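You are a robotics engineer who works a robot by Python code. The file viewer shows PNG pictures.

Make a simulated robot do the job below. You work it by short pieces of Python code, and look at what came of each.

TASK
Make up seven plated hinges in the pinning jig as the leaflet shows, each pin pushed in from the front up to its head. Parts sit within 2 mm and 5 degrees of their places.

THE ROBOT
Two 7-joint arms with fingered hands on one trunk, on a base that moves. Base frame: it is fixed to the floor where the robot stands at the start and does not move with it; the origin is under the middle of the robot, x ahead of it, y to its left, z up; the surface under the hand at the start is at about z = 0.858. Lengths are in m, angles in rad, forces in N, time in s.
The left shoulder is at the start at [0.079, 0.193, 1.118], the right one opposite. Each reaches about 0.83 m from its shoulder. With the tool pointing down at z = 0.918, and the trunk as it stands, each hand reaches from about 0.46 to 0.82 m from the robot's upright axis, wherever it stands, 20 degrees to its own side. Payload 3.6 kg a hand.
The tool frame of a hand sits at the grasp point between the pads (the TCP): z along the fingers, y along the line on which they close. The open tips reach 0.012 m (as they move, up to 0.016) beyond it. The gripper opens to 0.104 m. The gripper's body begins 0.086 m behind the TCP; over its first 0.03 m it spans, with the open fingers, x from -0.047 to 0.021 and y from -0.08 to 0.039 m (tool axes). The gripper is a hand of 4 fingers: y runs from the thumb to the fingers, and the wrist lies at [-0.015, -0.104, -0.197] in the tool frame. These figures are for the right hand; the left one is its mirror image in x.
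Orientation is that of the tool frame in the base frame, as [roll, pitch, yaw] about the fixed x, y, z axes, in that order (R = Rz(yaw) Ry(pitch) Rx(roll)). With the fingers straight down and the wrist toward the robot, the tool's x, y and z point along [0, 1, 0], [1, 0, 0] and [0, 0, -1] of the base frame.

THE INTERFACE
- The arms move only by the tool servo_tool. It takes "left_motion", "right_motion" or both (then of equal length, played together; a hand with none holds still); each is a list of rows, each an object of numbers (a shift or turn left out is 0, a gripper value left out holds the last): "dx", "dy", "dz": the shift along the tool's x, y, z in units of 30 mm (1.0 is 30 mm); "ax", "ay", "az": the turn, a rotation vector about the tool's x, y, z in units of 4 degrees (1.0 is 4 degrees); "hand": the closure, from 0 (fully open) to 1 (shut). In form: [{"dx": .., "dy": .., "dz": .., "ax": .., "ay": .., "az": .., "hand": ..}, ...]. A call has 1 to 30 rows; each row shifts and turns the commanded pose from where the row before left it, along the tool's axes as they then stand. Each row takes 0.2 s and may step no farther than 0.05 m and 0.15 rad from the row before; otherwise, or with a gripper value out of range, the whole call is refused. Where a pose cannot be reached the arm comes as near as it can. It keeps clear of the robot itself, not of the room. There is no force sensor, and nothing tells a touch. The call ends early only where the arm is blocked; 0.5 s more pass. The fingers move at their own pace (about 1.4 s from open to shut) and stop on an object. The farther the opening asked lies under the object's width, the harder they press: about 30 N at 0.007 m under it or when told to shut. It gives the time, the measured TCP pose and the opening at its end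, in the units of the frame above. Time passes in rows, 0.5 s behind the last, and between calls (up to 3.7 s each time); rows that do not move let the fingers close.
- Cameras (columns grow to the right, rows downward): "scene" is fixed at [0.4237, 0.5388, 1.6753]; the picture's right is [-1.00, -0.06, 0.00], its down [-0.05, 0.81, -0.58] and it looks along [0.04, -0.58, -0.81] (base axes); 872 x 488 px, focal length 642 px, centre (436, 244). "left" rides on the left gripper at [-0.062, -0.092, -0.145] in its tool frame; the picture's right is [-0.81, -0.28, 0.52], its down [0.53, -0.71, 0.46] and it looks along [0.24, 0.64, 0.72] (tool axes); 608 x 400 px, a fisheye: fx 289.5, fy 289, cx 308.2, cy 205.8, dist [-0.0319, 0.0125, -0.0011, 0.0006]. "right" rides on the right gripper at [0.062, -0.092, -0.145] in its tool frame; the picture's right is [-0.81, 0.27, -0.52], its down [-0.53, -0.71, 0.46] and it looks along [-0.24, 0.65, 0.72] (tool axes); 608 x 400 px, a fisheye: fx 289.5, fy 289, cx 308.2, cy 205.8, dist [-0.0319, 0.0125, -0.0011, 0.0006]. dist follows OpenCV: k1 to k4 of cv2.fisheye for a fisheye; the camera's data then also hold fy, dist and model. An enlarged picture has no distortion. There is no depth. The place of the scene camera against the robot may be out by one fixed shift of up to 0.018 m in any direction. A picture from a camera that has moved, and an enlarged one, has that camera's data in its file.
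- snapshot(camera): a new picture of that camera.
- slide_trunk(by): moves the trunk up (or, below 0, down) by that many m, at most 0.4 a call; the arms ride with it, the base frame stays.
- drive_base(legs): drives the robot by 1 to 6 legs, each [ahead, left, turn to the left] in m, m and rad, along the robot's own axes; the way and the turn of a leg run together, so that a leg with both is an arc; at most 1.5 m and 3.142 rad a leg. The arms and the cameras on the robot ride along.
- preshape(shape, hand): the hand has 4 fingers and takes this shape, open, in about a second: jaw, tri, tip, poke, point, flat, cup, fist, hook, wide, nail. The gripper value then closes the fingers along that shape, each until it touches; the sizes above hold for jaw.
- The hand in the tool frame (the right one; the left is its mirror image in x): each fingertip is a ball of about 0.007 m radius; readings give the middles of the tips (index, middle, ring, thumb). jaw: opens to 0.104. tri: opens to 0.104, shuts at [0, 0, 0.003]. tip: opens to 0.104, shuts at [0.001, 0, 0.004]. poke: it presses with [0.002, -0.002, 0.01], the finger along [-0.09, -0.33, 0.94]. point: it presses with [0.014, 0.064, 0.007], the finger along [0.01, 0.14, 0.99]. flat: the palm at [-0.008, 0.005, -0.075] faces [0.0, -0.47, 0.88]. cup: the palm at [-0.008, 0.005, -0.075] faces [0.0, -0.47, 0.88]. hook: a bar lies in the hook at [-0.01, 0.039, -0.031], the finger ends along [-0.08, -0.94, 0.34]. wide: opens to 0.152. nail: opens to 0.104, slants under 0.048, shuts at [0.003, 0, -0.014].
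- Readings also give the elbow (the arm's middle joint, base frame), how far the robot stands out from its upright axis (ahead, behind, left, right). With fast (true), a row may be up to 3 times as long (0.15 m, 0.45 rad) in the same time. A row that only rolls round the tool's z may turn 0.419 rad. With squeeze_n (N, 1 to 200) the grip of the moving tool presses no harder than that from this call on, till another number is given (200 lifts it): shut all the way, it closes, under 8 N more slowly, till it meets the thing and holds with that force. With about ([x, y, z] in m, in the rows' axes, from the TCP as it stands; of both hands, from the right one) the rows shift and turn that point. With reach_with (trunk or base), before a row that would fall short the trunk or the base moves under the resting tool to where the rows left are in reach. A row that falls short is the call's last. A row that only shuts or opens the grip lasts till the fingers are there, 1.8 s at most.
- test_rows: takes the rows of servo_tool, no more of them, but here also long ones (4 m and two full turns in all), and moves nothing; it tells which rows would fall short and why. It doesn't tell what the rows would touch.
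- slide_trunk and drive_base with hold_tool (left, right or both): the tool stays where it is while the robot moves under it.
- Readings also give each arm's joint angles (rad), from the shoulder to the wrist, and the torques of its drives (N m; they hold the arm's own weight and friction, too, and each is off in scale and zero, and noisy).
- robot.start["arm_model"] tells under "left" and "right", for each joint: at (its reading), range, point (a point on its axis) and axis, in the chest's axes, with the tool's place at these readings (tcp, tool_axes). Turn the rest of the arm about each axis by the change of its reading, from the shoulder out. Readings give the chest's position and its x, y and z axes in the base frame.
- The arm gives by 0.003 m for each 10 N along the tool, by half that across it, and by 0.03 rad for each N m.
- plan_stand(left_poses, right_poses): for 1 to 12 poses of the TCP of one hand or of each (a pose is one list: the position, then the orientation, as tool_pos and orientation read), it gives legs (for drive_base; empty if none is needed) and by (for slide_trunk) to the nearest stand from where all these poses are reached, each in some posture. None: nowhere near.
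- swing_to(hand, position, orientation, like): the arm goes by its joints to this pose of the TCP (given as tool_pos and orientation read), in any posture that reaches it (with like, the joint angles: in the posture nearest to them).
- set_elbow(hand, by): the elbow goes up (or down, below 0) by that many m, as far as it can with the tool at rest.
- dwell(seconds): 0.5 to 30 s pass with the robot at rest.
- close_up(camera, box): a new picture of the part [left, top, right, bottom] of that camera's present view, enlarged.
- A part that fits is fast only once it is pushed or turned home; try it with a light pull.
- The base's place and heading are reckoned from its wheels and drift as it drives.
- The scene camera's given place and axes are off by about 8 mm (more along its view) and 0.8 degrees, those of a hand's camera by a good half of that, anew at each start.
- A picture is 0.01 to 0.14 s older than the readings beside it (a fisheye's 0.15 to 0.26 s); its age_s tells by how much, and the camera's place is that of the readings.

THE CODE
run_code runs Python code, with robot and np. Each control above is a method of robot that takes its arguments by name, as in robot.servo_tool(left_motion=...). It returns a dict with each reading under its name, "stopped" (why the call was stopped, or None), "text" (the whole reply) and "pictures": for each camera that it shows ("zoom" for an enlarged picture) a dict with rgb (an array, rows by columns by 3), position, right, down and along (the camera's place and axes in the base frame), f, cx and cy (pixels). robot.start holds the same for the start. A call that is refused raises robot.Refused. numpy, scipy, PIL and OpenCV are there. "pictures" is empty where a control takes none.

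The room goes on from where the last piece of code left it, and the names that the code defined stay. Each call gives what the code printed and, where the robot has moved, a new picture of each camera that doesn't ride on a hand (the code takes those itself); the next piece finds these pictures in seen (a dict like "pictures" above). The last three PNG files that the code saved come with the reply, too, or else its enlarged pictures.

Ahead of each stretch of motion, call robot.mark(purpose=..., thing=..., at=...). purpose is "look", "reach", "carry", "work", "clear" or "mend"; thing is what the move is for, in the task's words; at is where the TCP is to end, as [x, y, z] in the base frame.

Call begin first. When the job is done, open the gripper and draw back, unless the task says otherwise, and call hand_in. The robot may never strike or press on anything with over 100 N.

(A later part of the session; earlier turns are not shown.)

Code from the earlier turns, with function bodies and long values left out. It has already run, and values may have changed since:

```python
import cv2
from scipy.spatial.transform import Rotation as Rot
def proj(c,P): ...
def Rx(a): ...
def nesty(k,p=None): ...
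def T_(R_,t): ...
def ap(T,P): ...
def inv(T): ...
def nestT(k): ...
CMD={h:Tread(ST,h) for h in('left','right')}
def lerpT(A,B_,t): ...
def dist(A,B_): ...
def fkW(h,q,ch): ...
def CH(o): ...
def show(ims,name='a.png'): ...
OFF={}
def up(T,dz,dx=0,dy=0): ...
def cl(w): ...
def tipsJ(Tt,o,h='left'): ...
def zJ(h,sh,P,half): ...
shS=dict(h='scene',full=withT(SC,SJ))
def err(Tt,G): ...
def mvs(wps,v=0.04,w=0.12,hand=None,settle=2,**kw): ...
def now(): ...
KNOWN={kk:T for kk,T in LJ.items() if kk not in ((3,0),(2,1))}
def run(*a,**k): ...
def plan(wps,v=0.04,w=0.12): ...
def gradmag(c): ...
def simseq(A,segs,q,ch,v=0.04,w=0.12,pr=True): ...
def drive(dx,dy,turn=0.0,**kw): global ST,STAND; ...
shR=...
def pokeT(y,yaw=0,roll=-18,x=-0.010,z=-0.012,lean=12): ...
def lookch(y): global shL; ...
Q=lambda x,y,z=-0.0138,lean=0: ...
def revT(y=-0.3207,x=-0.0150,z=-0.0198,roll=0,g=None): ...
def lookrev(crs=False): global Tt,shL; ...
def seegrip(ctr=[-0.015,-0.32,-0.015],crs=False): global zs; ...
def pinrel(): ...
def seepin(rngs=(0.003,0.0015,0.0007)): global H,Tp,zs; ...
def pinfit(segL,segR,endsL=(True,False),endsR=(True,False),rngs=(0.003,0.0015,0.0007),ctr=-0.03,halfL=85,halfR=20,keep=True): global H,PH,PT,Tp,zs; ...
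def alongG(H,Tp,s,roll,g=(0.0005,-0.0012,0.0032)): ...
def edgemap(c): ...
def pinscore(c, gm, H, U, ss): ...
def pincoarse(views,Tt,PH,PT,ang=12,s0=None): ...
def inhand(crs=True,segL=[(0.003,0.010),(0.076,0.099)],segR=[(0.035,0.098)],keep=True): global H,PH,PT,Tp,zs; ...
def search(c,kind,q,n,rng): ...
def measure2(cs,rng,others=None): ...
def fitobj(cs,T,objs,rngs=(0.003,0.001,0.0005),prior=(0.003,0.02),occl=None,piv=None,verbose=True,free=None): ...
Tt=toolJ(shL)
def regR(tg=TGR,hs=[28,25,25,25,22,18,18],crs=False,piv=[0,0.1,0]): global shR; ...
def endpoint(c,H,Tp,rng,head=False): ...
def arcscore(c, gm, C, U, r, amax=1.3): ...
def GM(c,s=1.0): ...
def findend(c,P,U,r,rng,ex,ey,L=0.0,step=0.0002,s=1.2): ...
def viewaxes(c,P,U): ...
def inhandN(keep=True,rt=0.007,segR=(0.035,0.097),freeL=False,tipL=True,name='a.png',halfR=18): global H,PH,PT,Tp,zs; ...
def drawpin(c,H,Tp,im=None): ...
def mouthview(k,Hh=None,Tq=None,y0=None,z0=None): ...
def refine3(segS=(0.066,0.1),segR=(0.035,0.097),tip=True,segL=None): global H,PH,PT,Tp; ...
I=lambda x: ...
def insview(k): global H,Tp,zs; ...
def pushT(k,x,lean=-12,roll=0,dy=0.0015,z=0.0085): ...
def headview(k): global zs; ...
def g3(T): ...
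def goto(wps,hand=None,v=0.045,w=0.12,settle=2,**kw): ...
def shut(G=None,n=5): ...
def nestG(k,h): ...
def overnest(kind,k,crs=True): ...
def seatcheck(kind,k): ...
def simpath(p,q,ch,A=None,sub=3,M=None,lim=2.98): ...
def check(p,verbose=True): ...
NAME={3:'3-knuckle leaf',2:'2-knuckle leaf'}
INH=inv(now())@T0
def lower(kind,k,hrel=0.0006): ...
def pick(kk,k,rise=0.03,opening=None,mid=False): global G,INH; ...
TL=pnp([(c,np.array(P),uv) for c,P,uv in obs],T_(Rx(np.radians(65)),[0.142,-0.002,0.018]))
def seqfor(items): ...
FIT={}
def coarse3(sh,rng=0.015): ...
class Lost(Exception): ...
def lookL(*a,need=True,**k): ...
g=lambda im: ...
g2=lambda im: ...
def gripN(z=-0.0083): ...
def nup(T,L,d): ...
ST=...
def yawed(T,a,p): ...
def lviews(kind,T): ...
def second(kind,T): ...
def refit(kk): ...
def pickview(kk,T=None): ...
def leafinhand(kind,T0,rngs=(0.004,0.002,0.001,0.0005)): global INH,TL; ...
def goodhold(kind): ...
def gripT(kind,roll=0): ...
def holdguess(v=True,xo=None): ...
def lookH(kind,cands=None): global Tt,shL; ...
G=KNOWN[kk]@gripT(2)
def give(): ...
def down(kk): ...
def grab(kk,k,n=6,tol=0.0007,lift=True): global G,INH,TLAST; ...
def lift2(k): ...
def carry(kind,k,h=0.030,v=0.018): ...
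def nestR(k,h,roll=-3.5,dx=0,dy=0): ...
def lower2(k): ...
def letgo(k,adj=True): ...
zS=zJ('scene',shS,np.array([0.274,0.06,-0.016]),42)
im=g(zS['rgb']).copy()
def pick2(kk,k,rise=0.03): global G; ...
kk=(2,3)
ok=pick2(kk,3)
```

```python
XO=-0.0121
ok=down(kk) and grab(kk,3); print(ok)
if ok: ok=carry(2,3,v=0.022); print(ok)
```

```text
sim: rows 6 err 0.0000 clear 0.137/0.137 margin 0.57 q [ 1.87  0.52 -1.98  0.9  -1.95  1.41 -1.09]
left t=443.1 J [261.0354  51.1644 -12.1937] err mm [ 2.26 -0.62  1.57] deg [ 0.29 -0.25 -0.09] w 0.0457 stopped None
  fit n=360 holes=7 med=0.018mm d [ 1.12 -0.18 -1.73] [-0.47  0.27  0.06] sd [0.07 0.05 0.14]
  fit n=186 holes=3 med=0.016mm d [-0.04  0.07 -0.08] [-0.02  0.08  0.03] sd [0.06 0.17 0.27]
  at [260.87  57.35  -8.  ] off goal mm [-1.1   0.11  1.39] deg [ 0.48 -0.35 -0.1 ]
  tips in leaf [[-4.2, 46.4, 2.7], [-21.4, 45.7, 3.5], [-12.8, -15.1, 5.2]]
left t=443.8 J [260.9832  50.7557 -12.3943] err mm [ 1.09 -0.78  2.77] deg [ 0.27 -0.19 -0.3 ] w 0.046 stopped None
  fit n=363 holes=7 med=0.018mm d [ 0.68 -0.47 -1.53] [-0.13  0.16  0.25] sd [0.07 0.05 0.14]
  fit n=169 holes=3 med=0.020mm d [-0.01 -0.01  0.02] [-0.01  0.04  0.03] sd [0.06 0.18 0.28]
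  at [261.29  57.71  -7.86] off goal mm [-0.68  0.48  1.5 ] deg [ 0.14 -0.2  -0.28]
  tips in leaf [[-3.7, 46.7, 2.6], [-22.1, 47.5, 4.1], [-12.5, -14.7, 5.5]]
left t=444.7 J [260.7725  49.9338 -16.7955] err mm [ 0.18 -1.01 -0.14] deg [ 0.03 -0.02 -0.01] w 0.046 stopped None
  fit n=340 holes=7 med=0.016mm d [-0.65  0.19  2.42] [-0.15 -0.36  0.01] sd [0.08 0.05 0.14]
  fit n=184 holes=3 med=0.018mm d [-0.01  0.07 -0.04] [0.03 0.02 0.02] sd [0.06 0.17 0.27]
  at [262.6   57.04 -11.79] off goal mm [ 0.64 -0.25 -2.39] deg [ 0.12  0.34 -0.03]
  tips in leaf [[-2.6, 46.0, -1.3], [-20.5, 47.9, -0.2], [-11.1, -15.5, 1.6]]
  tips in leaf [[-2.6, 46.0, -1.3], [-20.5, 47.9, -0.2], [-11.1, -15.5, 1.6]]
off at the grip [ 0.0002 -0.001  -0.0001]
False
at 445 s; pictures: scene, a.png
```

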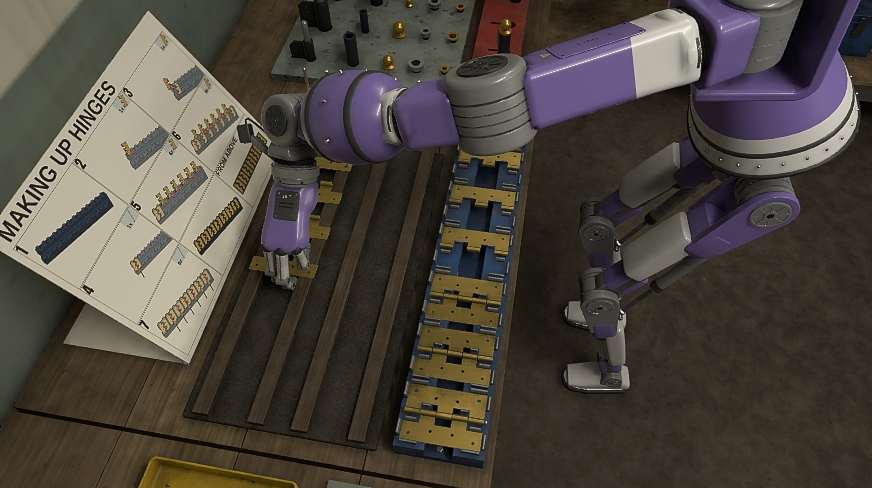

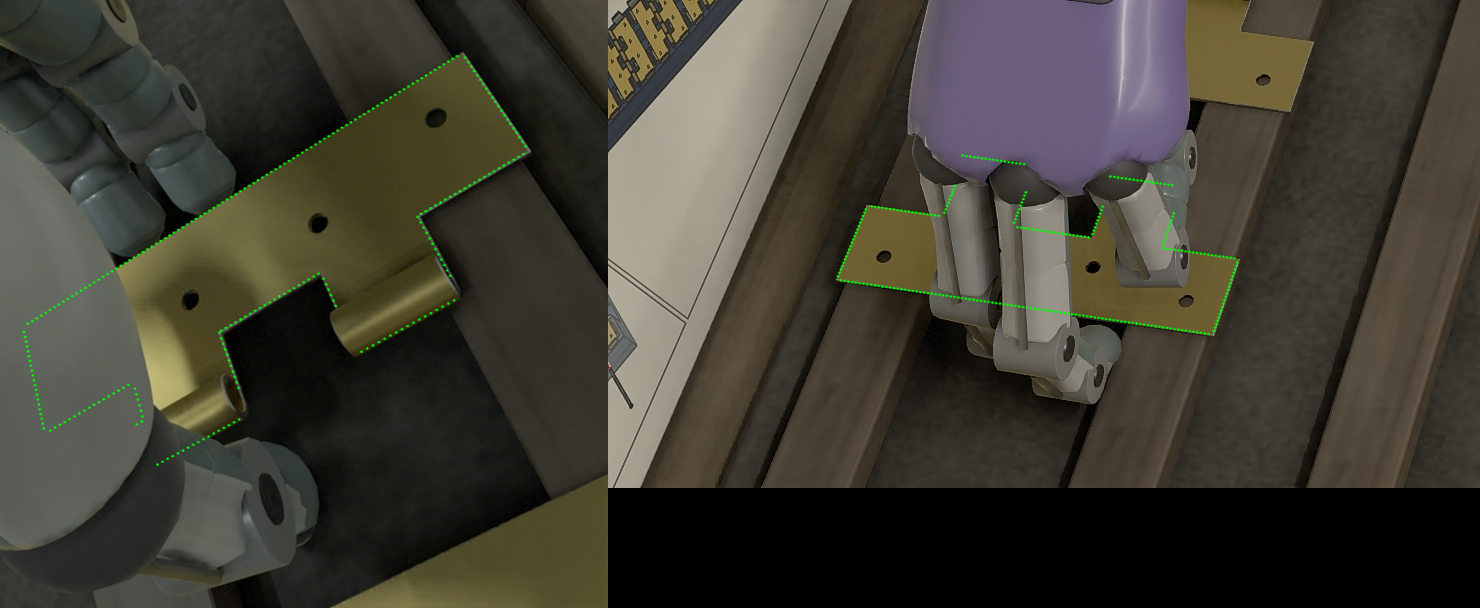

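```python
def grab(kk,k,n=6,lift=True):
    global G,INH,TLAST
    kind=kk[0]
    for it in range(3):
        lookL(); refit(kk); G=KNOWN[kk]@gripT(kind); err(Tt,G); d=Tt[:3,3]-G[:3,3]; print('  tips in leaf',np.round(ap(inv(KNOWN[kk]),tipsJ(Tt,ST))[[0,1,3]]*1000,1).tolist())
        good=-0.0015<d[2]<0.0016 and -0.0025<d[0]<0.0009 and abs(d[1])<0.0025 and dist(Tt,G)[1]<0.02
        if good: break
        if np.abs(d).max()>0.004 or it==2 or np.abs(give()).max()>0.0042: pickview(kk); print('off at the grip',give()); return False
        mvs([G],v=0.003,w=0.04,settle=1)
    run(pl=[CMD['left']]*5,hl=[1.0]+[None]*4,squeeze_n=n); TLAST=T0=KNOWN.pop(kk); INH=inv(Tt)@T0
    lookH(kind); xo=inv(INH)[0,3]
    if not 0.032<ST['left_grip_width']<0.042 or abs(xo)<0.0100: KNOWN[kk]=TL; print('bad grip'); return False
    return lift2(k) if lift else True
mvs([up(G,-0.0003,-0.0003)],v=0.003,settle=1)
ok=grab(kk,3); print(ok)
if ok: ok=carry(2,3,v=0.022); print(ok)
```

```text
left t=445.4 J [261.1714  51.6879 -13.993 ] err mm [1.69 0.31 0.58] deg [ 0.12  0.25 -0.05] w 0.0465 stopped None
  fit n=335 holes=7 med=0.016mm d [-0.43  0.08  1.37] [ 0.34 -0.2  -0.26] sd [0.07 0.05 0.14]
  fit n=188 holes=3 med=0.020mm d [ 0.04 -0.07  0.13] [ 0.03  0.01 -0.01] sd [0.06 0.17 0.27]
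  at [262.07  57.21 -11.07] off goal mm [ 0.08 -0.02 -1.8 ] deg [-0.37  0.19  0.27]
  tips in leaf [[-3.3, 46.2, -1.0], [-20.3, 47.4, 0.1], [-11.5, -15.3, 2.5]]
left t=446.1 J [261.0084  50.5557 -11.5947] err mm [ 1.48 -0.82  1.18] deg [-0.29 -0.02  0.05] w 0.0463 stopped None
  fit n=367 holes=7 med=0.017mm d [ 0.79 -0.08 -2.1 ] [ 0.04  0.2  -0.05] sd [0.07 0.05 0.14]
  fit n=191 holes=3 med=0.018mm d [-0.02 -0.01  0.07] [ 0.01  0.06 -0.03] sd [0.06 0.17 0.27]
  at [261.2   57.31  -7.17] off goal mm [-0.78  0.09  2.02] deg [-0.04 -0.26  0.07]
  tips in leaf [[-4.0, 46.3, 3.1], [-22.6, 46.1, 4.4], [-12.4, -15.1, 6.1]]
left t=446.9 J [261.5531  51.0278 -13.5949] err mm [ 1.31 -0.23  1.19] deg [-0.12  0.34  0.12] w 0.0454 stopped None
  fit n=351 holes=7 med=0.018mm d [ 0.21 -0.49 -1.42] [ 0.05  0.22 -0.16] sd [0.07 0.05 0.14]
  fit n=191 holes=3 med=0.021mm d [ 0.01 -0.   -0.04] [ 0.05 -0.05  0.03] sd [0.06 0.17 0.28]
  at [261.76  57.7   -7.76] off goal mm [-0.22  0.5   1.48] deg [-0.1  -0.17  0.13]
  tips in leaf [[-3.5, 46.7, 2.5], [-22.1, 46.5, 3.8], [-11.9, -14.7, 5.6]]
left t=448.8 J [261.3502  51.9062 -11.7929] err mm [1.21 0.67 2.99] deg [-0.03  0.1   0.24] w 0.0366 stopped None
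  fit n=159 holes=3 med=0.023mm d [ 0.02  0.06 -0.  ] [0.36 0.1  0.05] sd [0.09 0.23 0.38]
  tool in leaf [-12.38  17.99   6.89] [ 0.51  0.31 -0.87] tips [[-3.6, 40.8, 3.1], [-20.9, 42.8, 4.1], [-13.0, -7.8, 4.2]]
  w 0.0366
left t=450.3 J [261.6234  53.1261  -1.3911] err mm [ 0.6   1.94 -0.6 ] deg [-0.25  0.24  0.24] w 0.0354 stopped None
  fit n=185 holes=3 med=0.031mm d [-0.03  0.03 -0.04] [-0.1  -0.22 -0.18] sd [0.09 0.22 0.27]
  tool in leaf [-12.14  15.17   8.05] [ 4.85  0.51 -0.95] tips [[-4.2, 38.1, 6.9], [-21.3, 39.6, 6.4], [-12.7, -8.0, 4.0]]
  w 0.0354
  held: off 0.4 mm 2.0 deg, lowest corner 11.9 over battens
  holes 3 width 0.0354
True
  sim: rows 17 err 0.0001 clear 0.156/0.156 margin 0.13 q [ 2.03  1.1  -2.14  2.33 -2.14  1.88 -0.33]
left t=454.2 J [-14.2059   9.4214  19.7214] err mm [ 2.46  0.07 -0.15] deg [-0.26 -0.06 -0.05] w 0.0338 stopped None
  coarse [-9. -0.  4.]
  fit n=1189 holes=16 med=0.061mm d [ 1.    0.14 -2.48] [ 0.54 -0.18  0.14] sd [0.03 0.05 0.12]
  fit n=115 holes=3 med=0.031mm d [-0.02  0.12 -0.2 ] [-1.93 -0.77  0.33] sd [0.12 0.36 0.38]
  tool in leaf [-12.03  14.83   8.31] [ 6.77  1.28 -1.3 ] tips [[-3.3, 36.5, 7.9], [-21.0, 39.3, 7.6], [-12.6, -8.7, 2.8]]
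  at [ 5.13  0.14 16.87] off goal mm [ 5.13  0.14 16.87] deg [-2.47 -0.59  0.2 ]
True
at 454 s; pictures: scene, a.png
```

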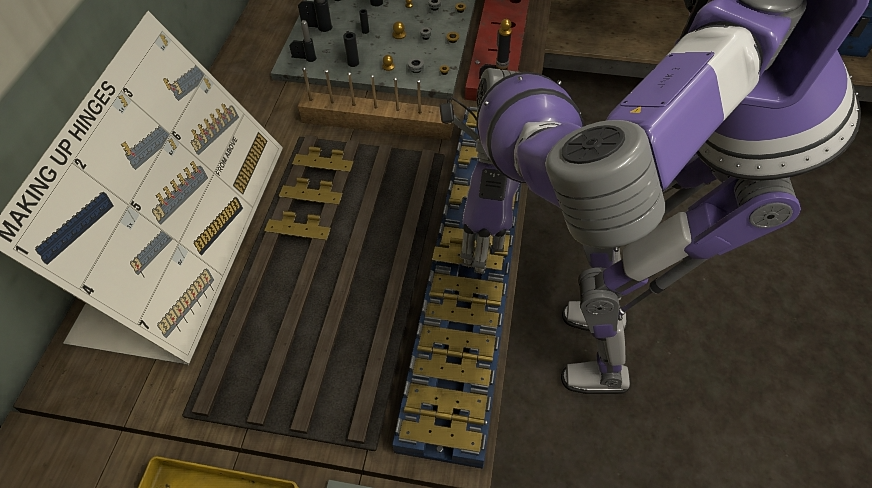

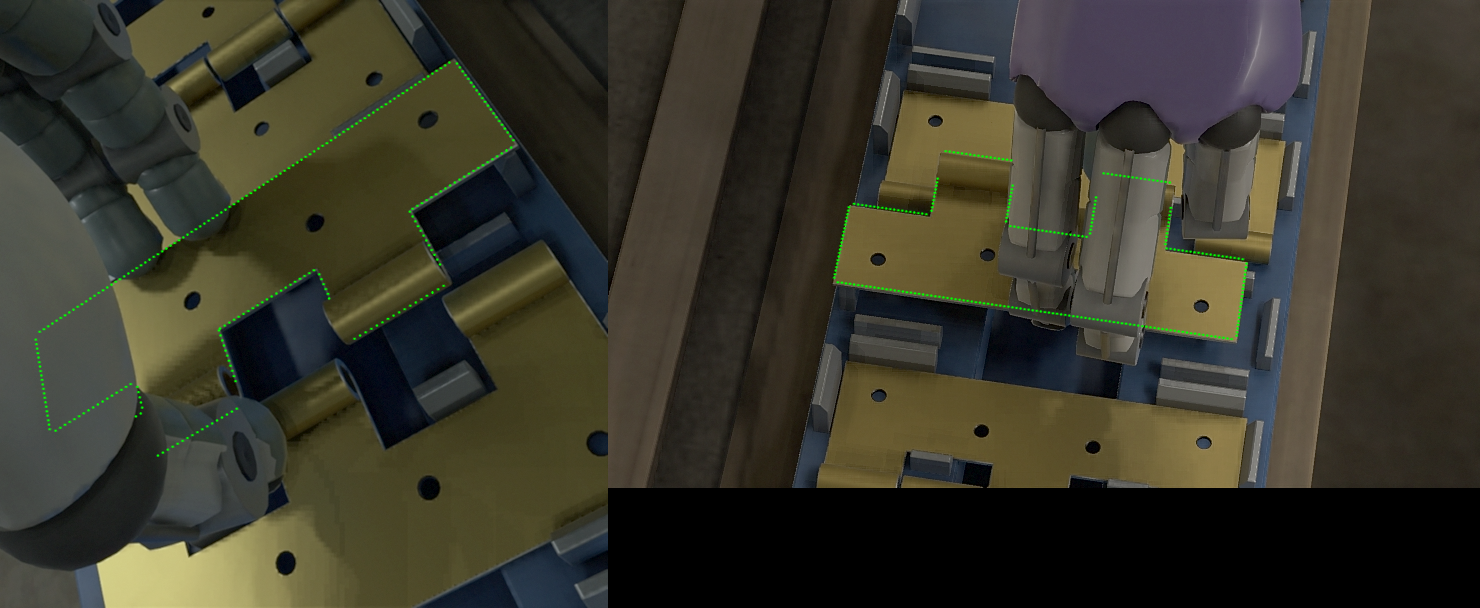

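```python
def lower2(k):
    mvs([nestR(k,0.018,roll=-2,dx=-0.0012),nestR(k,0.0105,dx=-0.0008)],v=0.004,settle=2); overnest(2,k,False)
    d=TL[:3,3]-nestT(k)[:3,3]; a=Rot.from_matrix(TL[:3,:3]).as_rotvec()
    if np.abs(d[:2]).max()>0.0028 or np.abs(a[1:]).max()>0.04 or abs(a[0])>0.12: print('off over the nest'); return False
    mvs([nestR(k,0.0070,dx=-0.0002,dy=0.0003)],v=0.002,settle=1); overnest(2,k,False); d=TL[:3,3]-nestT(k)[:3,3]
    return np.abs(d[:2]).max()<0.0016 and d[2]<0.0098
ok=lower2(3); print(ok,give())
if ok: print(letgo(3,adj=False))
```

```text
left t=455.9 J [-21.8201   9.0242  14.9343] err mm [ 0.6  -0.19  1.58] deg [-0.12  0.05  0.24] w 0.0338 stopped None
  fit n=1195 holes=17 med=0.054mm d [ 1.47  0.18 -0.19] [-0.15 -0.2  -0.21] sd [0.03 0.05 0.12]
  fit n=141 holes=3 med=0.029mm d [-0.05  0.01 -0.16] [ 0.14 -0.02 -0.02] sd [0.12 0.34 0.37]
  tool in leaf [-11.97  14.84   8.48] [ 6.63  1.3  -1.28] tips [[-3.2, 36.5, 8.0], [-21.0, 39.3, 7.7], [-12.5, -8.7, 3.0]]
  at [-2.29 -0.22 10.49] off goal mm [-2.29 -0.22 10.49] deg [-3.2   0.18  0.2 ]
left t=457.0 J [-18.7927  10.6035  10.7318] err mm [1.6  0.66 0.98] deg [-0.02  0.34 -0.13] w 0.0335 stopped None
  fit n=1136 holes=16 med=0.051mm d [ 0.63  0.68 -1.32] [-0.13 -0.2   0.39] sd [0.03 0.05 0.12]
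  fit n=135 holes=3 med=0.031mm d [-0.18 -0.89 -0.24] [ 0.16  0.03 -0.23] sd [0.11 0.33 0.36]
  tool in leaf [-11.79  15.72   8.71] [ 6.47  1.29 -1.05] tips [[-3.8, 36.6, 7.7], [-20.6, 38.9, 7.6], [-12.0, -8.4, 2.5]]
  at [-1.06 -1.31  8.09] off goal mm [-1.06 -1.31  8.09] deg [-3.2   0.23 -0.62]
True [0.0016 0.0007 0.001 ]
left t=458.4 J [-19.6547  11.9112  10.3357] err mm [0.9  2.06 0.58] deg [ 0.08  0.21 -0.02] w 0.0462 stopped None
  fit n=1203 holes=15 med=0.050mm d [-0.37 -1.03  1.53] [-0.08  0.05 -0.12] sd [0.03 0.05 0.12]
  fit n=57 holes=3 med=0.025mm d [ 0.02 -0.18  0.34] [-0.75  0.26  0.19] sd [0.09 0.26 0.35]
  tool in leaf [-12.4   16.03  14.02] [ 4.1   1.16 -1.77] tips [[-1.9, 47.1, 11.7], [-20.0, 48.0, 12.4], [-12.8, -14.6, 8.1]]
  at [ 0.08 -0.18  0.57] off goal mm [ 0.08 -0.18  0.57] deg [-0.75  0.26  0.19]
  seated
True
at 458 s; pictures: scene, a.png
```

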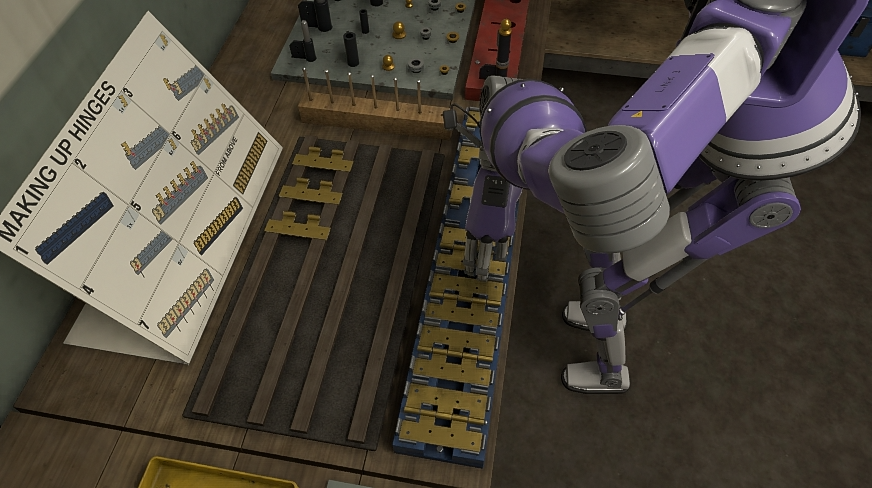

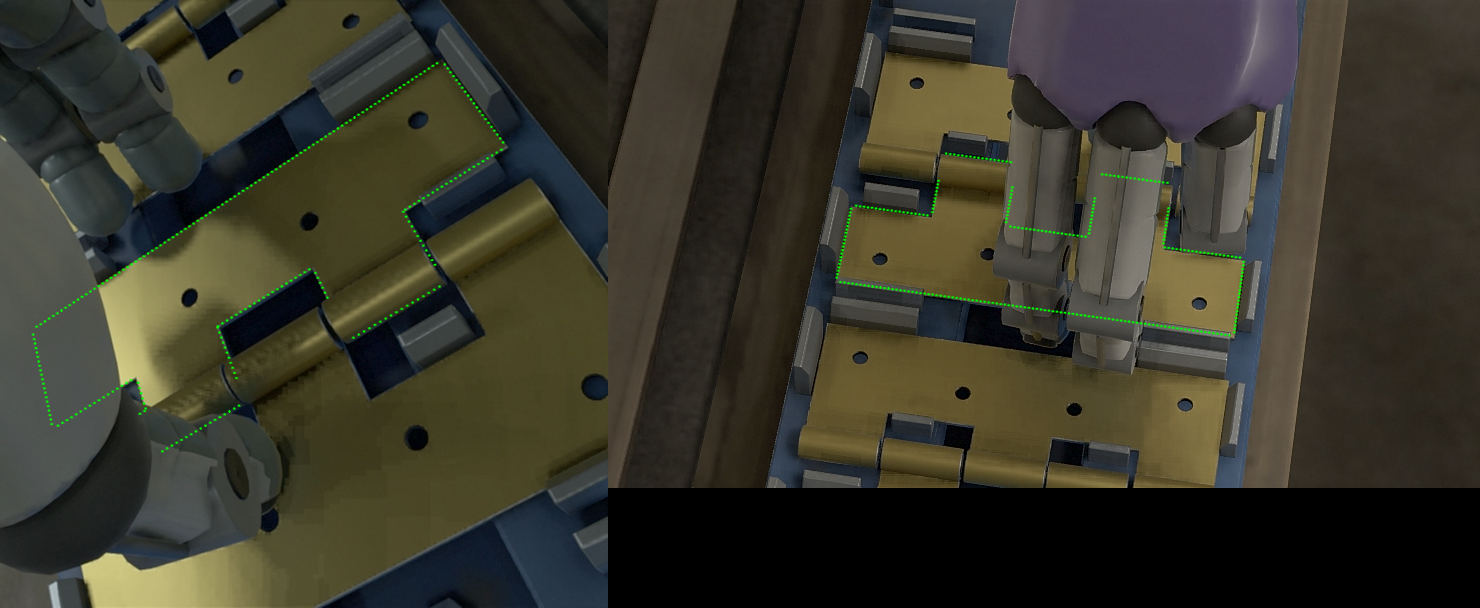

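```python
def pick2(kk,k,rise=0.03):
    global G
    G=KNOWN[kk]@gripT(2); N=now()
    robot.mark(purpose='reach',thing=NAME[2],at=ap(OFF['left'],G[:3,3]).tolist())
    wps=[(up(N,rise*0.6),0.012),up(N,rise+0.008,0.015),up(G,0.045,-0.012),(up(G,0.020,0.007,-0.001),0.018)]
    p=plan(wps,0.045,0.12)
    if not check(p): print('CHECK FAILED'); return False
    p+=[p[-1]]*2; hl=[None]*len(p)
    if abs(ST['left_grip_width']-0.048)>0.004: hl[3]=cl(0.048)
    run(pl=p,hl=hl)
    if ST['stopped']: return False
    lookL(True); refit(kk); G=KNOWN[kk]@gripT(2); err(Tt,G); pickview(kk)
    return np.abs((Tt[:3,3]-G[:3,3])[:2]).max()<0.013
def down(kk):
    G=KNOWN[kk]@gripT(2); s=0.0025
    return goto([up(G,0.0075,s),up(G,0.0003,s),(up(G,-0.0010,0.0002),0.003)],v=0.005)
def carry(kind,k,h=0.031,v=0.022):
    N=now(); L=N@INH; E=nestG(k,h); f=np.clip((L[0,3]-0.125)/L[0,3],0.08,0.6)
    M=lerpT(up(N,h-L[2,3]),E,f)
    if not goto([(up(N,0.005),0.008),(M,v*0.9),up(E,-0.003,0.005),(up(nestG(k,0.0195),0,-0.010),0.012)],v=v): return False
    if ST['left_grip_width']<0.02: print('LEAF LOST'); return False
    overnest(kind,k); d=TL[:3,3]-nestT(k)[:3,3]; return FIT['holes']>=2 and np.abs(d[:2]).max()<0.012 and d[2]>0.012 and dist(TL,nestT(k))[1]<0.15
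kk=(2,4); ok=pick2(kk,4) and down(kk) and grab(kk,4); print(ok)
if ok: ok=carry(2,4); print(ok)
```

```text
sim: rows 11 err 0.0002 clear 0.157/0.157 margin 0.13 q [ 1.93  0.45 -1.97  1.01 -1.93  1.54 -0.95]
left t=461.1 J [260.8237 -19.2033   9.6774] err mm [-0.12  0.86  2.06] deg [-0.    0.04 -0.2 ] w 0.0462 stopped None
  coarse [ 5. -0. -5.]
  fit n=546 holes=6 med=0.028mm d [ 2.73 -1.43  1.94] [0.11 0.22 0.16] sd [0.06 0.06 0.16]
  fit n=206 holes=3 med=0.027mm d [ 0.    0.13 -0.12] [-0.04  0.1  -0.02] sd [0.06 0.15 0.27]
  at [261.21 -12.88  13.52] off goal mm [-0.75  0.31 23.13] deg [-0.07 -0.32 -0.13]
  tips in leaf [[-3.2, 47.6, 25.0], [-21.3, 48.1, 25.1], [-12.3, -14.4, 26.3]]
  sim: rows 8 err 0.0000 clear 0.138/0.138 margin 0.47 q [ 1.87  0.42 -1.96  0.95 -1.95  1.5  -0.96]
left t=463.2 J [261.9377 -20.4281 -15.6269] err mm [-0.14 -0.15  0.89] deg [-0.17  0.2  -0.27] w 0.0462 stopped None
  fit n=360 holes=7 med=0.015mm d [-2.1  -0.61  0.68] [0.05 0.   0.04] sd [0.07 0.05 0.13]
  fit n=180 holes=3 med=0.016mm d [-0.01  0.04 -0.02] [-0.02  0.02  0.03] sd [0.06 0.16 0.26]
  at [264.26 -12.58 -11.28] off goal mm [ 2.3   0.57 -1.66] deg [-0.02 -0.02 -0.06]
  tips in leaf [[-0.2, 47.9, 0.2], [-18.3, 48.3, 0.3], [-9.2, -14.2, 1.5]]
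left t=464.0 J [261.2117 -19.4075 -15.4237] err mm [ 1.62  1.26 -0.57] deg [-0.1  -0.   -0.45] w 0.0462 stopped None
  fit n=382 holes=7 med=0.016mm d [-0.18 -0.73  0.44] [-0.01  0.1   0.11] sd [0.07 0.05 0.13]
  fit n=184 holes=3 med=0.019mm d [0.   0.02 0.09] [-0.01  0.04 -0.01] sd [0.07 0.17 0.27]
  at [262.14 -12.42 -10.05] off goal mm [ 0.17  0.72 -0.53] deg [ 0.02 -0.14 -0.1 ]
  tips in leaf [[-2.3, 48.0, 1.3], [-19.7, 47.1, 2.1], [-11.4, -14.0, 2.6]]
left t=465.6 J [260.0385 -19.6559 -11.8221] err mm [0.42 1.16 3.03] deg [-0.04  0.05  0.01] w 0.0354 stopped None
  fit n=166 holes=3 med=0.018mm d [ 0.04 -0.18  0.19] [0.23 0.02 0.02] sd [0.11 0.37 0.54]
  tool in leaf [-12.5   18.03   6.78] [ 1.41 -0.11  0.16] tips [[-3.2, 41.7, 3.8], [-21.7, 42.7, 3.3], [-12.5, -8.0, 3.9]]
  w 0.0354
left t=467.1 J [261.6079 -19.9956  -0.2255] err mm [0.97 0.8  0.63] deg [-0.2   0.12  0.18] w 0.0326 stopped None
  fit n=144 holes=3 med=0.013mm d [-0.01  0.05 -0.04] [0.03 0.01 0.04] sd [0.08 0.24 0.29]
  tool in leaf [-12.51  15.16   8.  ] [ 6.02 -0.09  0.77] tips [[-4.1, 38.5, 6.2], [-22.0, 38.7, 6.4], [-12.2, -8.2, 2.9]]
  w 0.0326
  held: off 0.5 mm 0.9 deg, lowest corner 9.5 over battens
  holes 3 width 0.0326
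True
  sim: rows 18 err 0.0001 clear 0.154/0.154 margin 0.02 q [ 1.94  0.76 -2.04  2.32 -1.91  1.99  0.05]
left t=471.2 J [-23.4832 -79.716   22.1741] err mm [1.13 0.83 0.  ] deg [-0.25  0.08 -0.24] w 0.0297 stopped None
  coarse [-7.  2.  3.]
  fit n=1522 holes=21 med=0.050mm d [ 0.43  0.74 -1.79] [ 0.18 -0.14 -0.22] sd [0.03 0.05 0.1 ]
  fit n=127 holes=2 med=0.022mm d [ 0.13 -0.24 -0.56] [-1.    0.67 -0.41] sd [0.18 0.32 0.32]
  tool in leaf [-12.72  15.16   8.37] [ 7.02 -0.74  1.22] tips [[-4.0, 37.2, 7.1], [-22.4, 38.7, 7.0], [-12.2, -8.1, 2.9]]
  at [ -3.37 -88.13  18.06] off goal mm [-3.37 -2.93 18.06] deg [-1.19  0.81 -0.19]
True
at 471 s; pictures: scene, a.png
```

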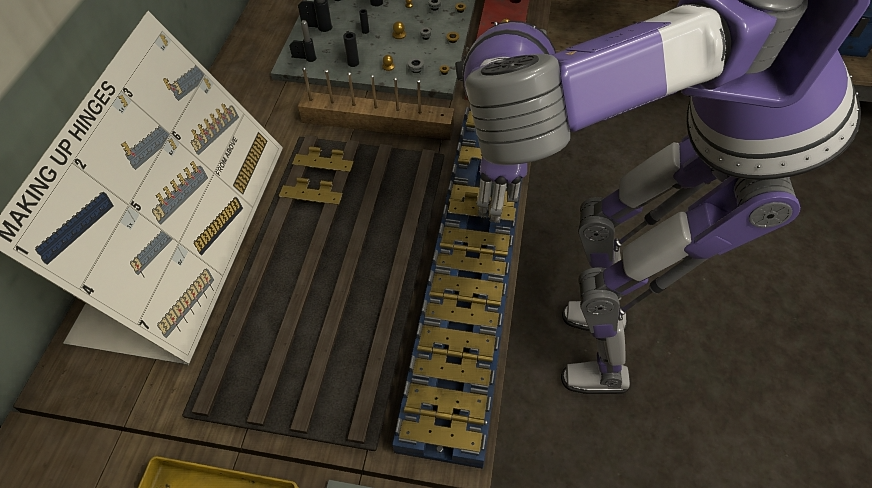

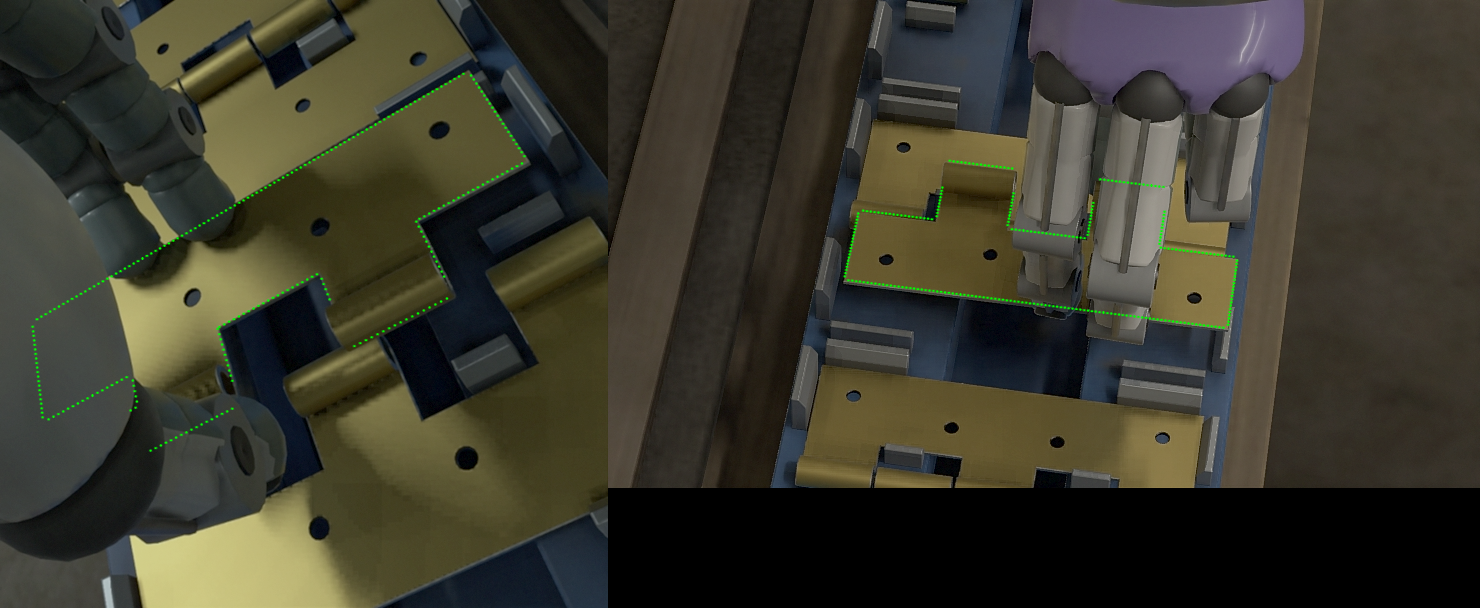

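```python
ok=lower2(4); print(ok,give())
if ok: print(letgo(4,adj=False))
print(ST['left_joint angles'])
q=np.array(ST['left_joint angles']); pts=ap(inv(OFF['left']),fkW('left',q,CH(ST))[1]); print(np.round(pts,3)); print(np.round(Tt,3))
cR=robot.snapshot(camera='right')['pictures']['right']; zr=zJ('right',shR,pts[5]+[0,0,-0.05],110); show([g(zr['rgb'])],'b.png')
```

```text
left t=472.7 J [-21.9095 -76.9915  13.1763] err mm [ 0.22  0.39 -0.67] deg [-0.18 -0.2  -0.06] w 0.0299 stopped None
  fit n=1369 holes=19 med=0.043mm d [ 0.15 -0.11  0.04] [-0.14  0.2  -0.1 ] sd [0.03 0.04 0.09]
  fit n=133 holes=3 med=0.022mm d [-0.1   0.06 -0.08] [ 0.15  0.15 -0.15] sd [0.11 0.27 0.3 ]
  tool in leaf [-12.63  15.09   8.42] [ 6.87 -0.88  1.38] tips [[-4.0, 37.1, 7.2], [-22.4, 38.6, 7.0], [-12.0, -8.2, 3.0]]
  at [ -1.13 -85.07  10.32] off goal mm [-1.13  0.13 10.32] deg [-3.21 -0.06 -0.06]
left t=474.0 J [-19.5538 -76.5043  11.173 ] err mm [1.68 0.49 0.72] deg [ 0.1  -0.29 -0.12] w 0.0298 stopped None
  fit n=1358 holes=18 med=0.043mm d [-0.52 -0.14 -0.65] [-0.26 -0.    0.09] sd [0.03 0.04 0.09]
  fit n=128 holes=2 med=0.020mm d [-0.27 -0.04 -0.02] [ 0.01 -0.18 -0.6 ] sd [0.15 0.27 0.28]
  tool in leaf [-12.3   15.01   8.49] [ 6.86 -0.66  1.96] tips [[-3.9, 37.1, 7.2], [-22.3, 38.4, 7.1], [-11.4, -8.3, 3.1]]
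  at [ -0.14 -84.83   7.63] off goal mm [-0.14  0.36  7.63] deg [-3.23 -0.19 -0.68]
True [0.0017 0.0005 0.0007]
left t=475.5 J [-19.4423 -76.5921  11.3726] err mm [1.78 0.39 0.92] deg [ 0.1  -0.29 -0.12] w 0.0455 stopped None
  fit n=1352 holes=18 med=0.044mm d [-0.13  0.49 -0.51] [ 0.    0.06 -0.  ] sd [0.03 0.04 0.09]
  fit n=103 holes=3 med=0.026mm d [-0.07 -0.18  0.09] [-0.32  0.59  0.21] sd [0.06 0.21 0.29]
  tool in leaf [-12.28  15.62  15.48] [ 3.94 -1.5   1.12] tips [[-4.2, 45.7, 13.6], [-22.8, 45.4, 13.1], [-12.6, -14.6, 10.0]]
  at [  0.   -85.37   0.19] off goal mm [ 0.   -0.18  0.19] deg [-0.32  0.59  0.21]
  seated
True
[2.047, 0.744, -2.185, 2.323, -1.916, 1.838, 0.061]
[[-0.281 -0.201  0.338]
 [-0.284 -0.134  0.338]
 [-0.218 -0.068  0.343]
 [-0.046  0.07   0.339]
 [-0.021 -0.01   0.29 ]
 [-0.028 -0.187  0.206]
 [-0.028 -0.151  0.165]]
[[-1.    -0.023  0.015 -0.012]
 [-0.022  0.998  0.063 -0.07 ]
 [-0.016  0.063 -0.998  0.016]
 [ 0.     0.     0.     1.   ]]
at 476 s; pictures: scene, a.png, b.png
```

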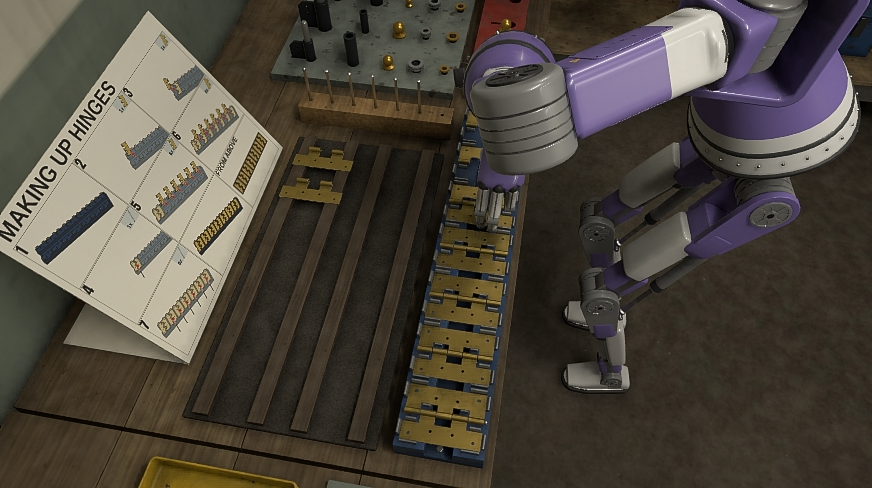

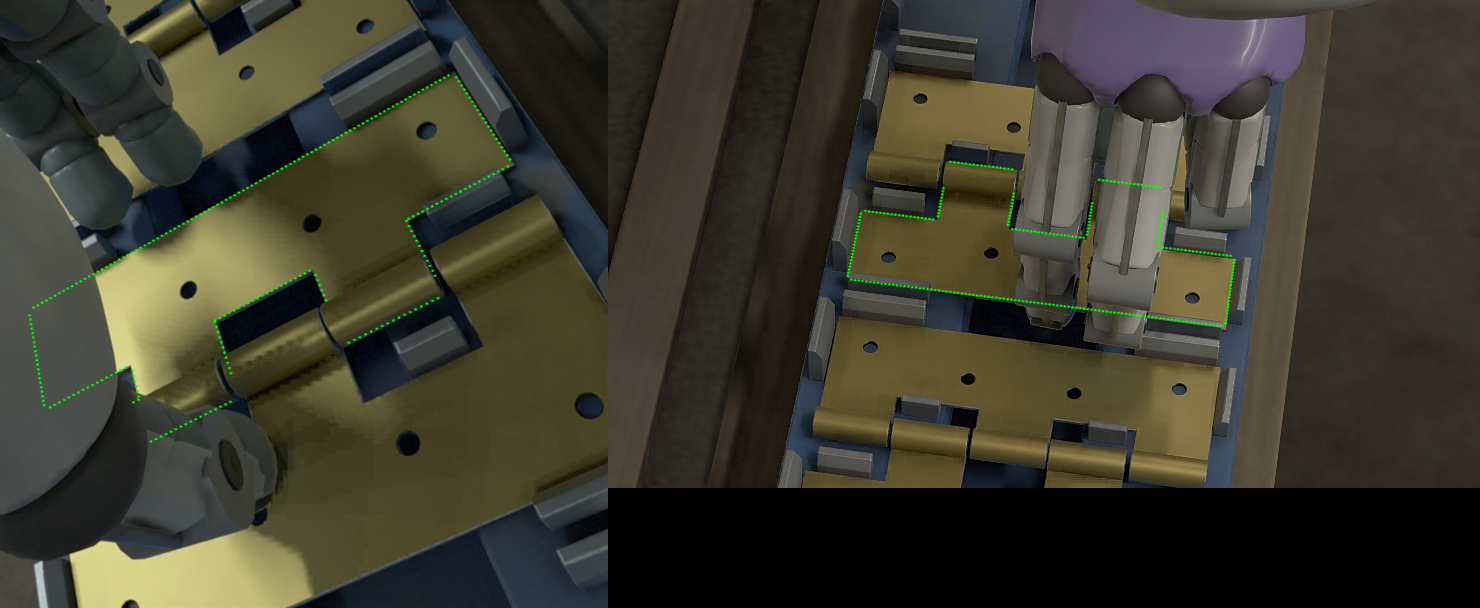

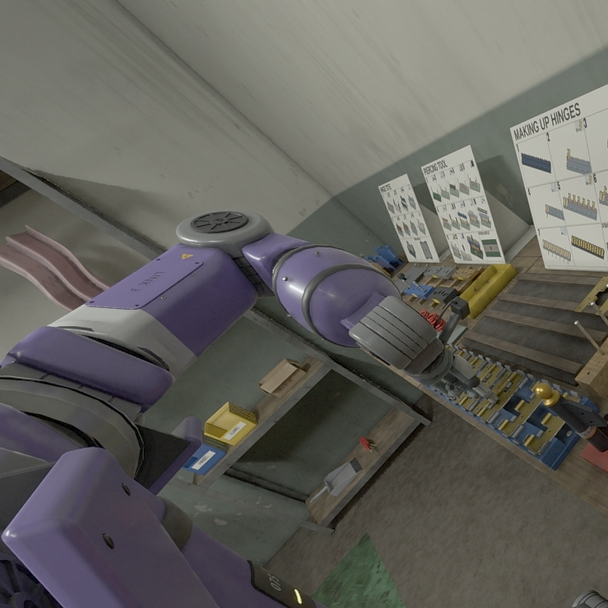

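```python
def down(kk):
    G=KNOWN[kk]@gripT(2); s=0.002
    return goto([up(G,0.0075,s),up(G,0.0008,s),(up(G,-0.0002,-0.0004),0.003)],v=0.006)
def carry(kind,k,h=0.031,v=0.022,via=None):
    N=now(); L=N@INH; E=nestG(k,h); f=np.clip((L[0,3]-0.125)/L[0,3],0.08,0.6)
    M=lerpT(up(N,h-L[2,3]),E,f); w=[(up(N,0.005),0.008),(M,v*0.9)]
    if via is not None: M[1,3]=N[1,3]; w+=[up(E,0,*via)]
    if not goto(w+[up(E,-0.003,0.005),(up(nestG(k,0.0195),0,-0.008),0.012)],v=v): return False
    if ST['left_grip_width']<0.02: print('LEAF LOST'); return False
    overnest(kind,k); d=TL[:3,3]-nestT(k)[:3,3]; return FIT['holes']>=2 and np.abs(d[:2]).max()<0.012 and d[2]>0.012 and dist(TL,nestT(k))[1]<0.15
kk=(2,5); ok=pick2(kk,5) and down(kk) and grab(kk,5); print(ok)
if ok: ok=carry(2,5) and lower2(5) and letgo(5,adj=False); print(ok)
```

```text
sim: rows 11 err 0.0001 clear 0.159/0.159 margin 0.15 q [ 1.95  0.29 -2.04  0.99 -1.82  1.56 -0.85]
left t=478.2 J [258.5011 -90.7786   6.25  ] err mm [-1.45  0.8   1.31] deg [-0.17 -0.04 -0.05] w 0.0461 stopped None
  coarse [ 6. -2. -3.]
  fit n=557 holes=7 med=0.038mm d [ 2.87 -1.41  2.68] [ 0.14 -0.11 -0.09] sd [0.07 0.06 0.16]
  fit n=218 holes=3 med=0.030mm d [0.09 0.   0.04] [-0.04  0.03 -0.1 ] sd [0.06 0.17 0.31]
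  at [260.1  -81.39  10.81] off goal mm [-1.96  2.37 20.28] deg [-0.1   0.08  0.19]
  tips in leaf [[-5.6, 48.3, 22.2], [-24.2, 48.4, 22.2], [-15.0, -11.9, 23.8]]
  sim: rows 6 err 0.0000 clear 0.139/0.139 margin 0.45 q [ 1.91  0.27 -2.04  0.95 -1.84  1.53 -0.85]
left t=479.9 J [261.3534 -93.0123 -15.0593] err mm [-0.17  0.72  0.48] deg [-0.15 -0.02  0.14] w 0.0461 stopped None
  fit n=334 holes=7 med=0.027mm d [-2.57 -0.45  1.02] [-0.2  -0.38 -0.23] sd [0.09 0.06 0.15]
  fit n=194 holes=3 med=0.023mm d [-0.09  0.02  0.06] [0.01 0.54 0.16] sd [0.06 0.18 0.28]
  at [264.22 -83.3  -10.71] off goal mm [ 2.19  0.47 -1.41] deg [ 0.2  -0.17  0.07]
  tips in leaf [[-1.3, 46.4, 0.7], [-19.9, 46.5, 0.6], [-10.8, -13.8, 2.0]]
left t=480.6 J [260.9916 -91.6491 -13.3562] err mm [1.87 2.32 0.79] deg [ 0.01 -0.26  0.22] w 0.0461 stopped None
  fit n=373 holes=7 med=0.024mm d [-0.82 -0.28  0.6 ] [-0.21  0.46  0.02] sd [0.07 0.05 0.13]
  fit n=187 holes=3 med=0.016mm d [ 0.02 -0.01  0.02] [-0.01 -0.04  0.05] sd [0.06 0.22 0.35]
  at [262.86 -83.49  -9.89] off goal mm [ 0.81  0.3  -0.61] deg [ 0.22 -0.42 -0.06]
  tips in leaf [[-2.6, 46.3, 1.5], [-19.2, 46.5, 1.6], [-12.3, -13.9, 2.8]]
left t=482.3 J [260.7839 -93.2847 -13.6588] err mm [1.47 0.72 0.49] deg [ 0.19 -0.28  0.27] w 0.0338 stopped None
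  fit n=181 holes=3 med=0.020mm d [ 0.02 -0.09  0.12] [0.24 0.04 0.04] sd [0.08 0.31 0.46]
  tool in leaf [-12.49  18.36   7.35] [ 1.04 -0.19 -0.05] tips [[-3.6, 41.1, 4.2], [-20.3, 42.4, 3.5], [-12.5, -8.3, 3.6]]
  w 0.0338
left t=483.8 J [261.5833 -92.2101   0.0418] err mm [1.38 1.75 0.19] deg [ 0.08 -0.21  0.39] w 0.0338 stopped None
  fit n=178 holes=3 med=0.021mm d [0.   0.01 0.  ] [-0.02 -0.06 -0.02] sd [0.08 0.27 0.34]
  tool in leaf [-12.04  15.79   8.28] [5.26 1.3  0.24] tips [[-2.8, 36.9, 7.0], [-20.0, 40.0, 6.4], [-12.0, -8.8, 2.5]]
  w 0.0338
  held: off 1.0 mm 1.8 deg, lowest corner 9.0 over battens
  holes 3 width 0.0338
True
  sim: rows 18 err 0.0001 clear 0.153/0.153 margin 0.10 q [ 2.    0.43 -2.05  2.22 -1.68  1.9   0.22]
left t=487.9 J [ -22.9606 -164.056    24.7182] err mm [0.71 0.33 0.69] deg [-0.03  0.15 -0.13] w 0.0311 stopped None
  coarse [-8.  1.  3.]
  fit n=1610 holes=21 med=0.046mm d [ 1.56  0.43 -3.24] [ 0.41 -0.16  0.32] sd [0.03 0.04 0.09]
  fit n=110 holes=2 med=0.022mm d [-0.81  0.02 -0.97] [0.35 1.76 0.12] sd [0.06 0.22 0.27]
  tool in leaf [-11.51  15.85   8.91] [ 4.91 -0.46  0.19] tips [[-3.5, 37.2, 6.2], [-20.9, 40.4, 6.8], [-12.7, -9.0, 3.5]]
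  at [  -2.29 -171.66   18.67] off goal mm [-2.29 -1.27 18.67] deg [-0.06  1.92 -0.2 ]
left t=489.4 J [ -22.0725 -161.5115   14.4212] err mm [ 0.54  1.14 -0.09] deg [-0.05 -0.12 -0.08] w 0.0315 stopped None
  fit n=1245 holes=17 med=0.036mm d [ 1.24 -0.84  0.54] [-0.01  0.2  -0.02] sd [0.03 0.04 0.09]
  fit n=132 holes=3 med=0.027mm d [0.3  0.28 0.01] [-0.53  0.04  1.02] sd [0.1  0.23 0.28]
  tool in leaf [-11.85  15.7    8.87] [ 5.44 -0.55 -0.82] tips [[-3.4, 36.9, 6.3], [-20.8, 40.4, 7.0], [-11.9, -9.0, 3.9]]
  at [  -1.46 -169.26   10.12] off goal mm [-1.46  1.13 10.12] deg [-4.03 -0.13  1.03]
left t=490.6 J [ -20.8052 -162.0566   10.3179] err mm [ 0.27  1.3  -1.24] deg [ 0.04 -0.17 -0.13] w 0.0322 stopped None
  fit n=1303 holes=16 med=0.038mm d [ 0.07 -1.24 -0.7 ] [-0.03  0.   -0.37] sd [0.03 0.04 0.09]
  fit n=130 holes=3 med=0.020mm d [-0.13 -0.43  0.1 ] [ 0.1   0.31 -0.25] sd [0.1  0.25 0.29]
  tool in leaf [-11.77  16.1    8.7 ] [ 5.34 -0.84 -0.56] tips [[-3.4, 37.4, 6.2], [-20.4, 39.1, 7.4], [-11.7, -8.7, 3.8]]
  at [  -0.48 -169.29    7.8 ] off goal mm [-0.48  1.1   7.8 ] deg [-3.38  0.29  0.11]
left t=492.2 J [ -20.9406 -161.77     10.0187] err mm [ 0.17  1.6  -1.54] deg [-0.13 -0.21 -0.19] w 0.0456 stopped None
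  fit n=1261 holes=16 med=0.039mm d [ 0.22 -0.01  0.79] [ 0.03 -0.03  0.48] sd [0.03 0.04 0.09]
  fit n=98 holes=3 med=0.022mm d [0.22 0.09 0.09] [-0.27  0.55  0.25] sd [0.05 0.22 0.32]
  tool in leaf [-12.67  17.68  14.6 ] [ 2.21 -1.1  -1.15] tips [[-4.3, 47.1, 12.2], [-20.3, 47.9, 11.4], [-14.1, -13.4, 10.1]]
  at [   0.3  -170.3     0.17] off goal mm [0.3  0.09 0.17] deg [-0.27  0.55  0.25]
  seated
True
at 492 s; pictures: scene, a.png
```

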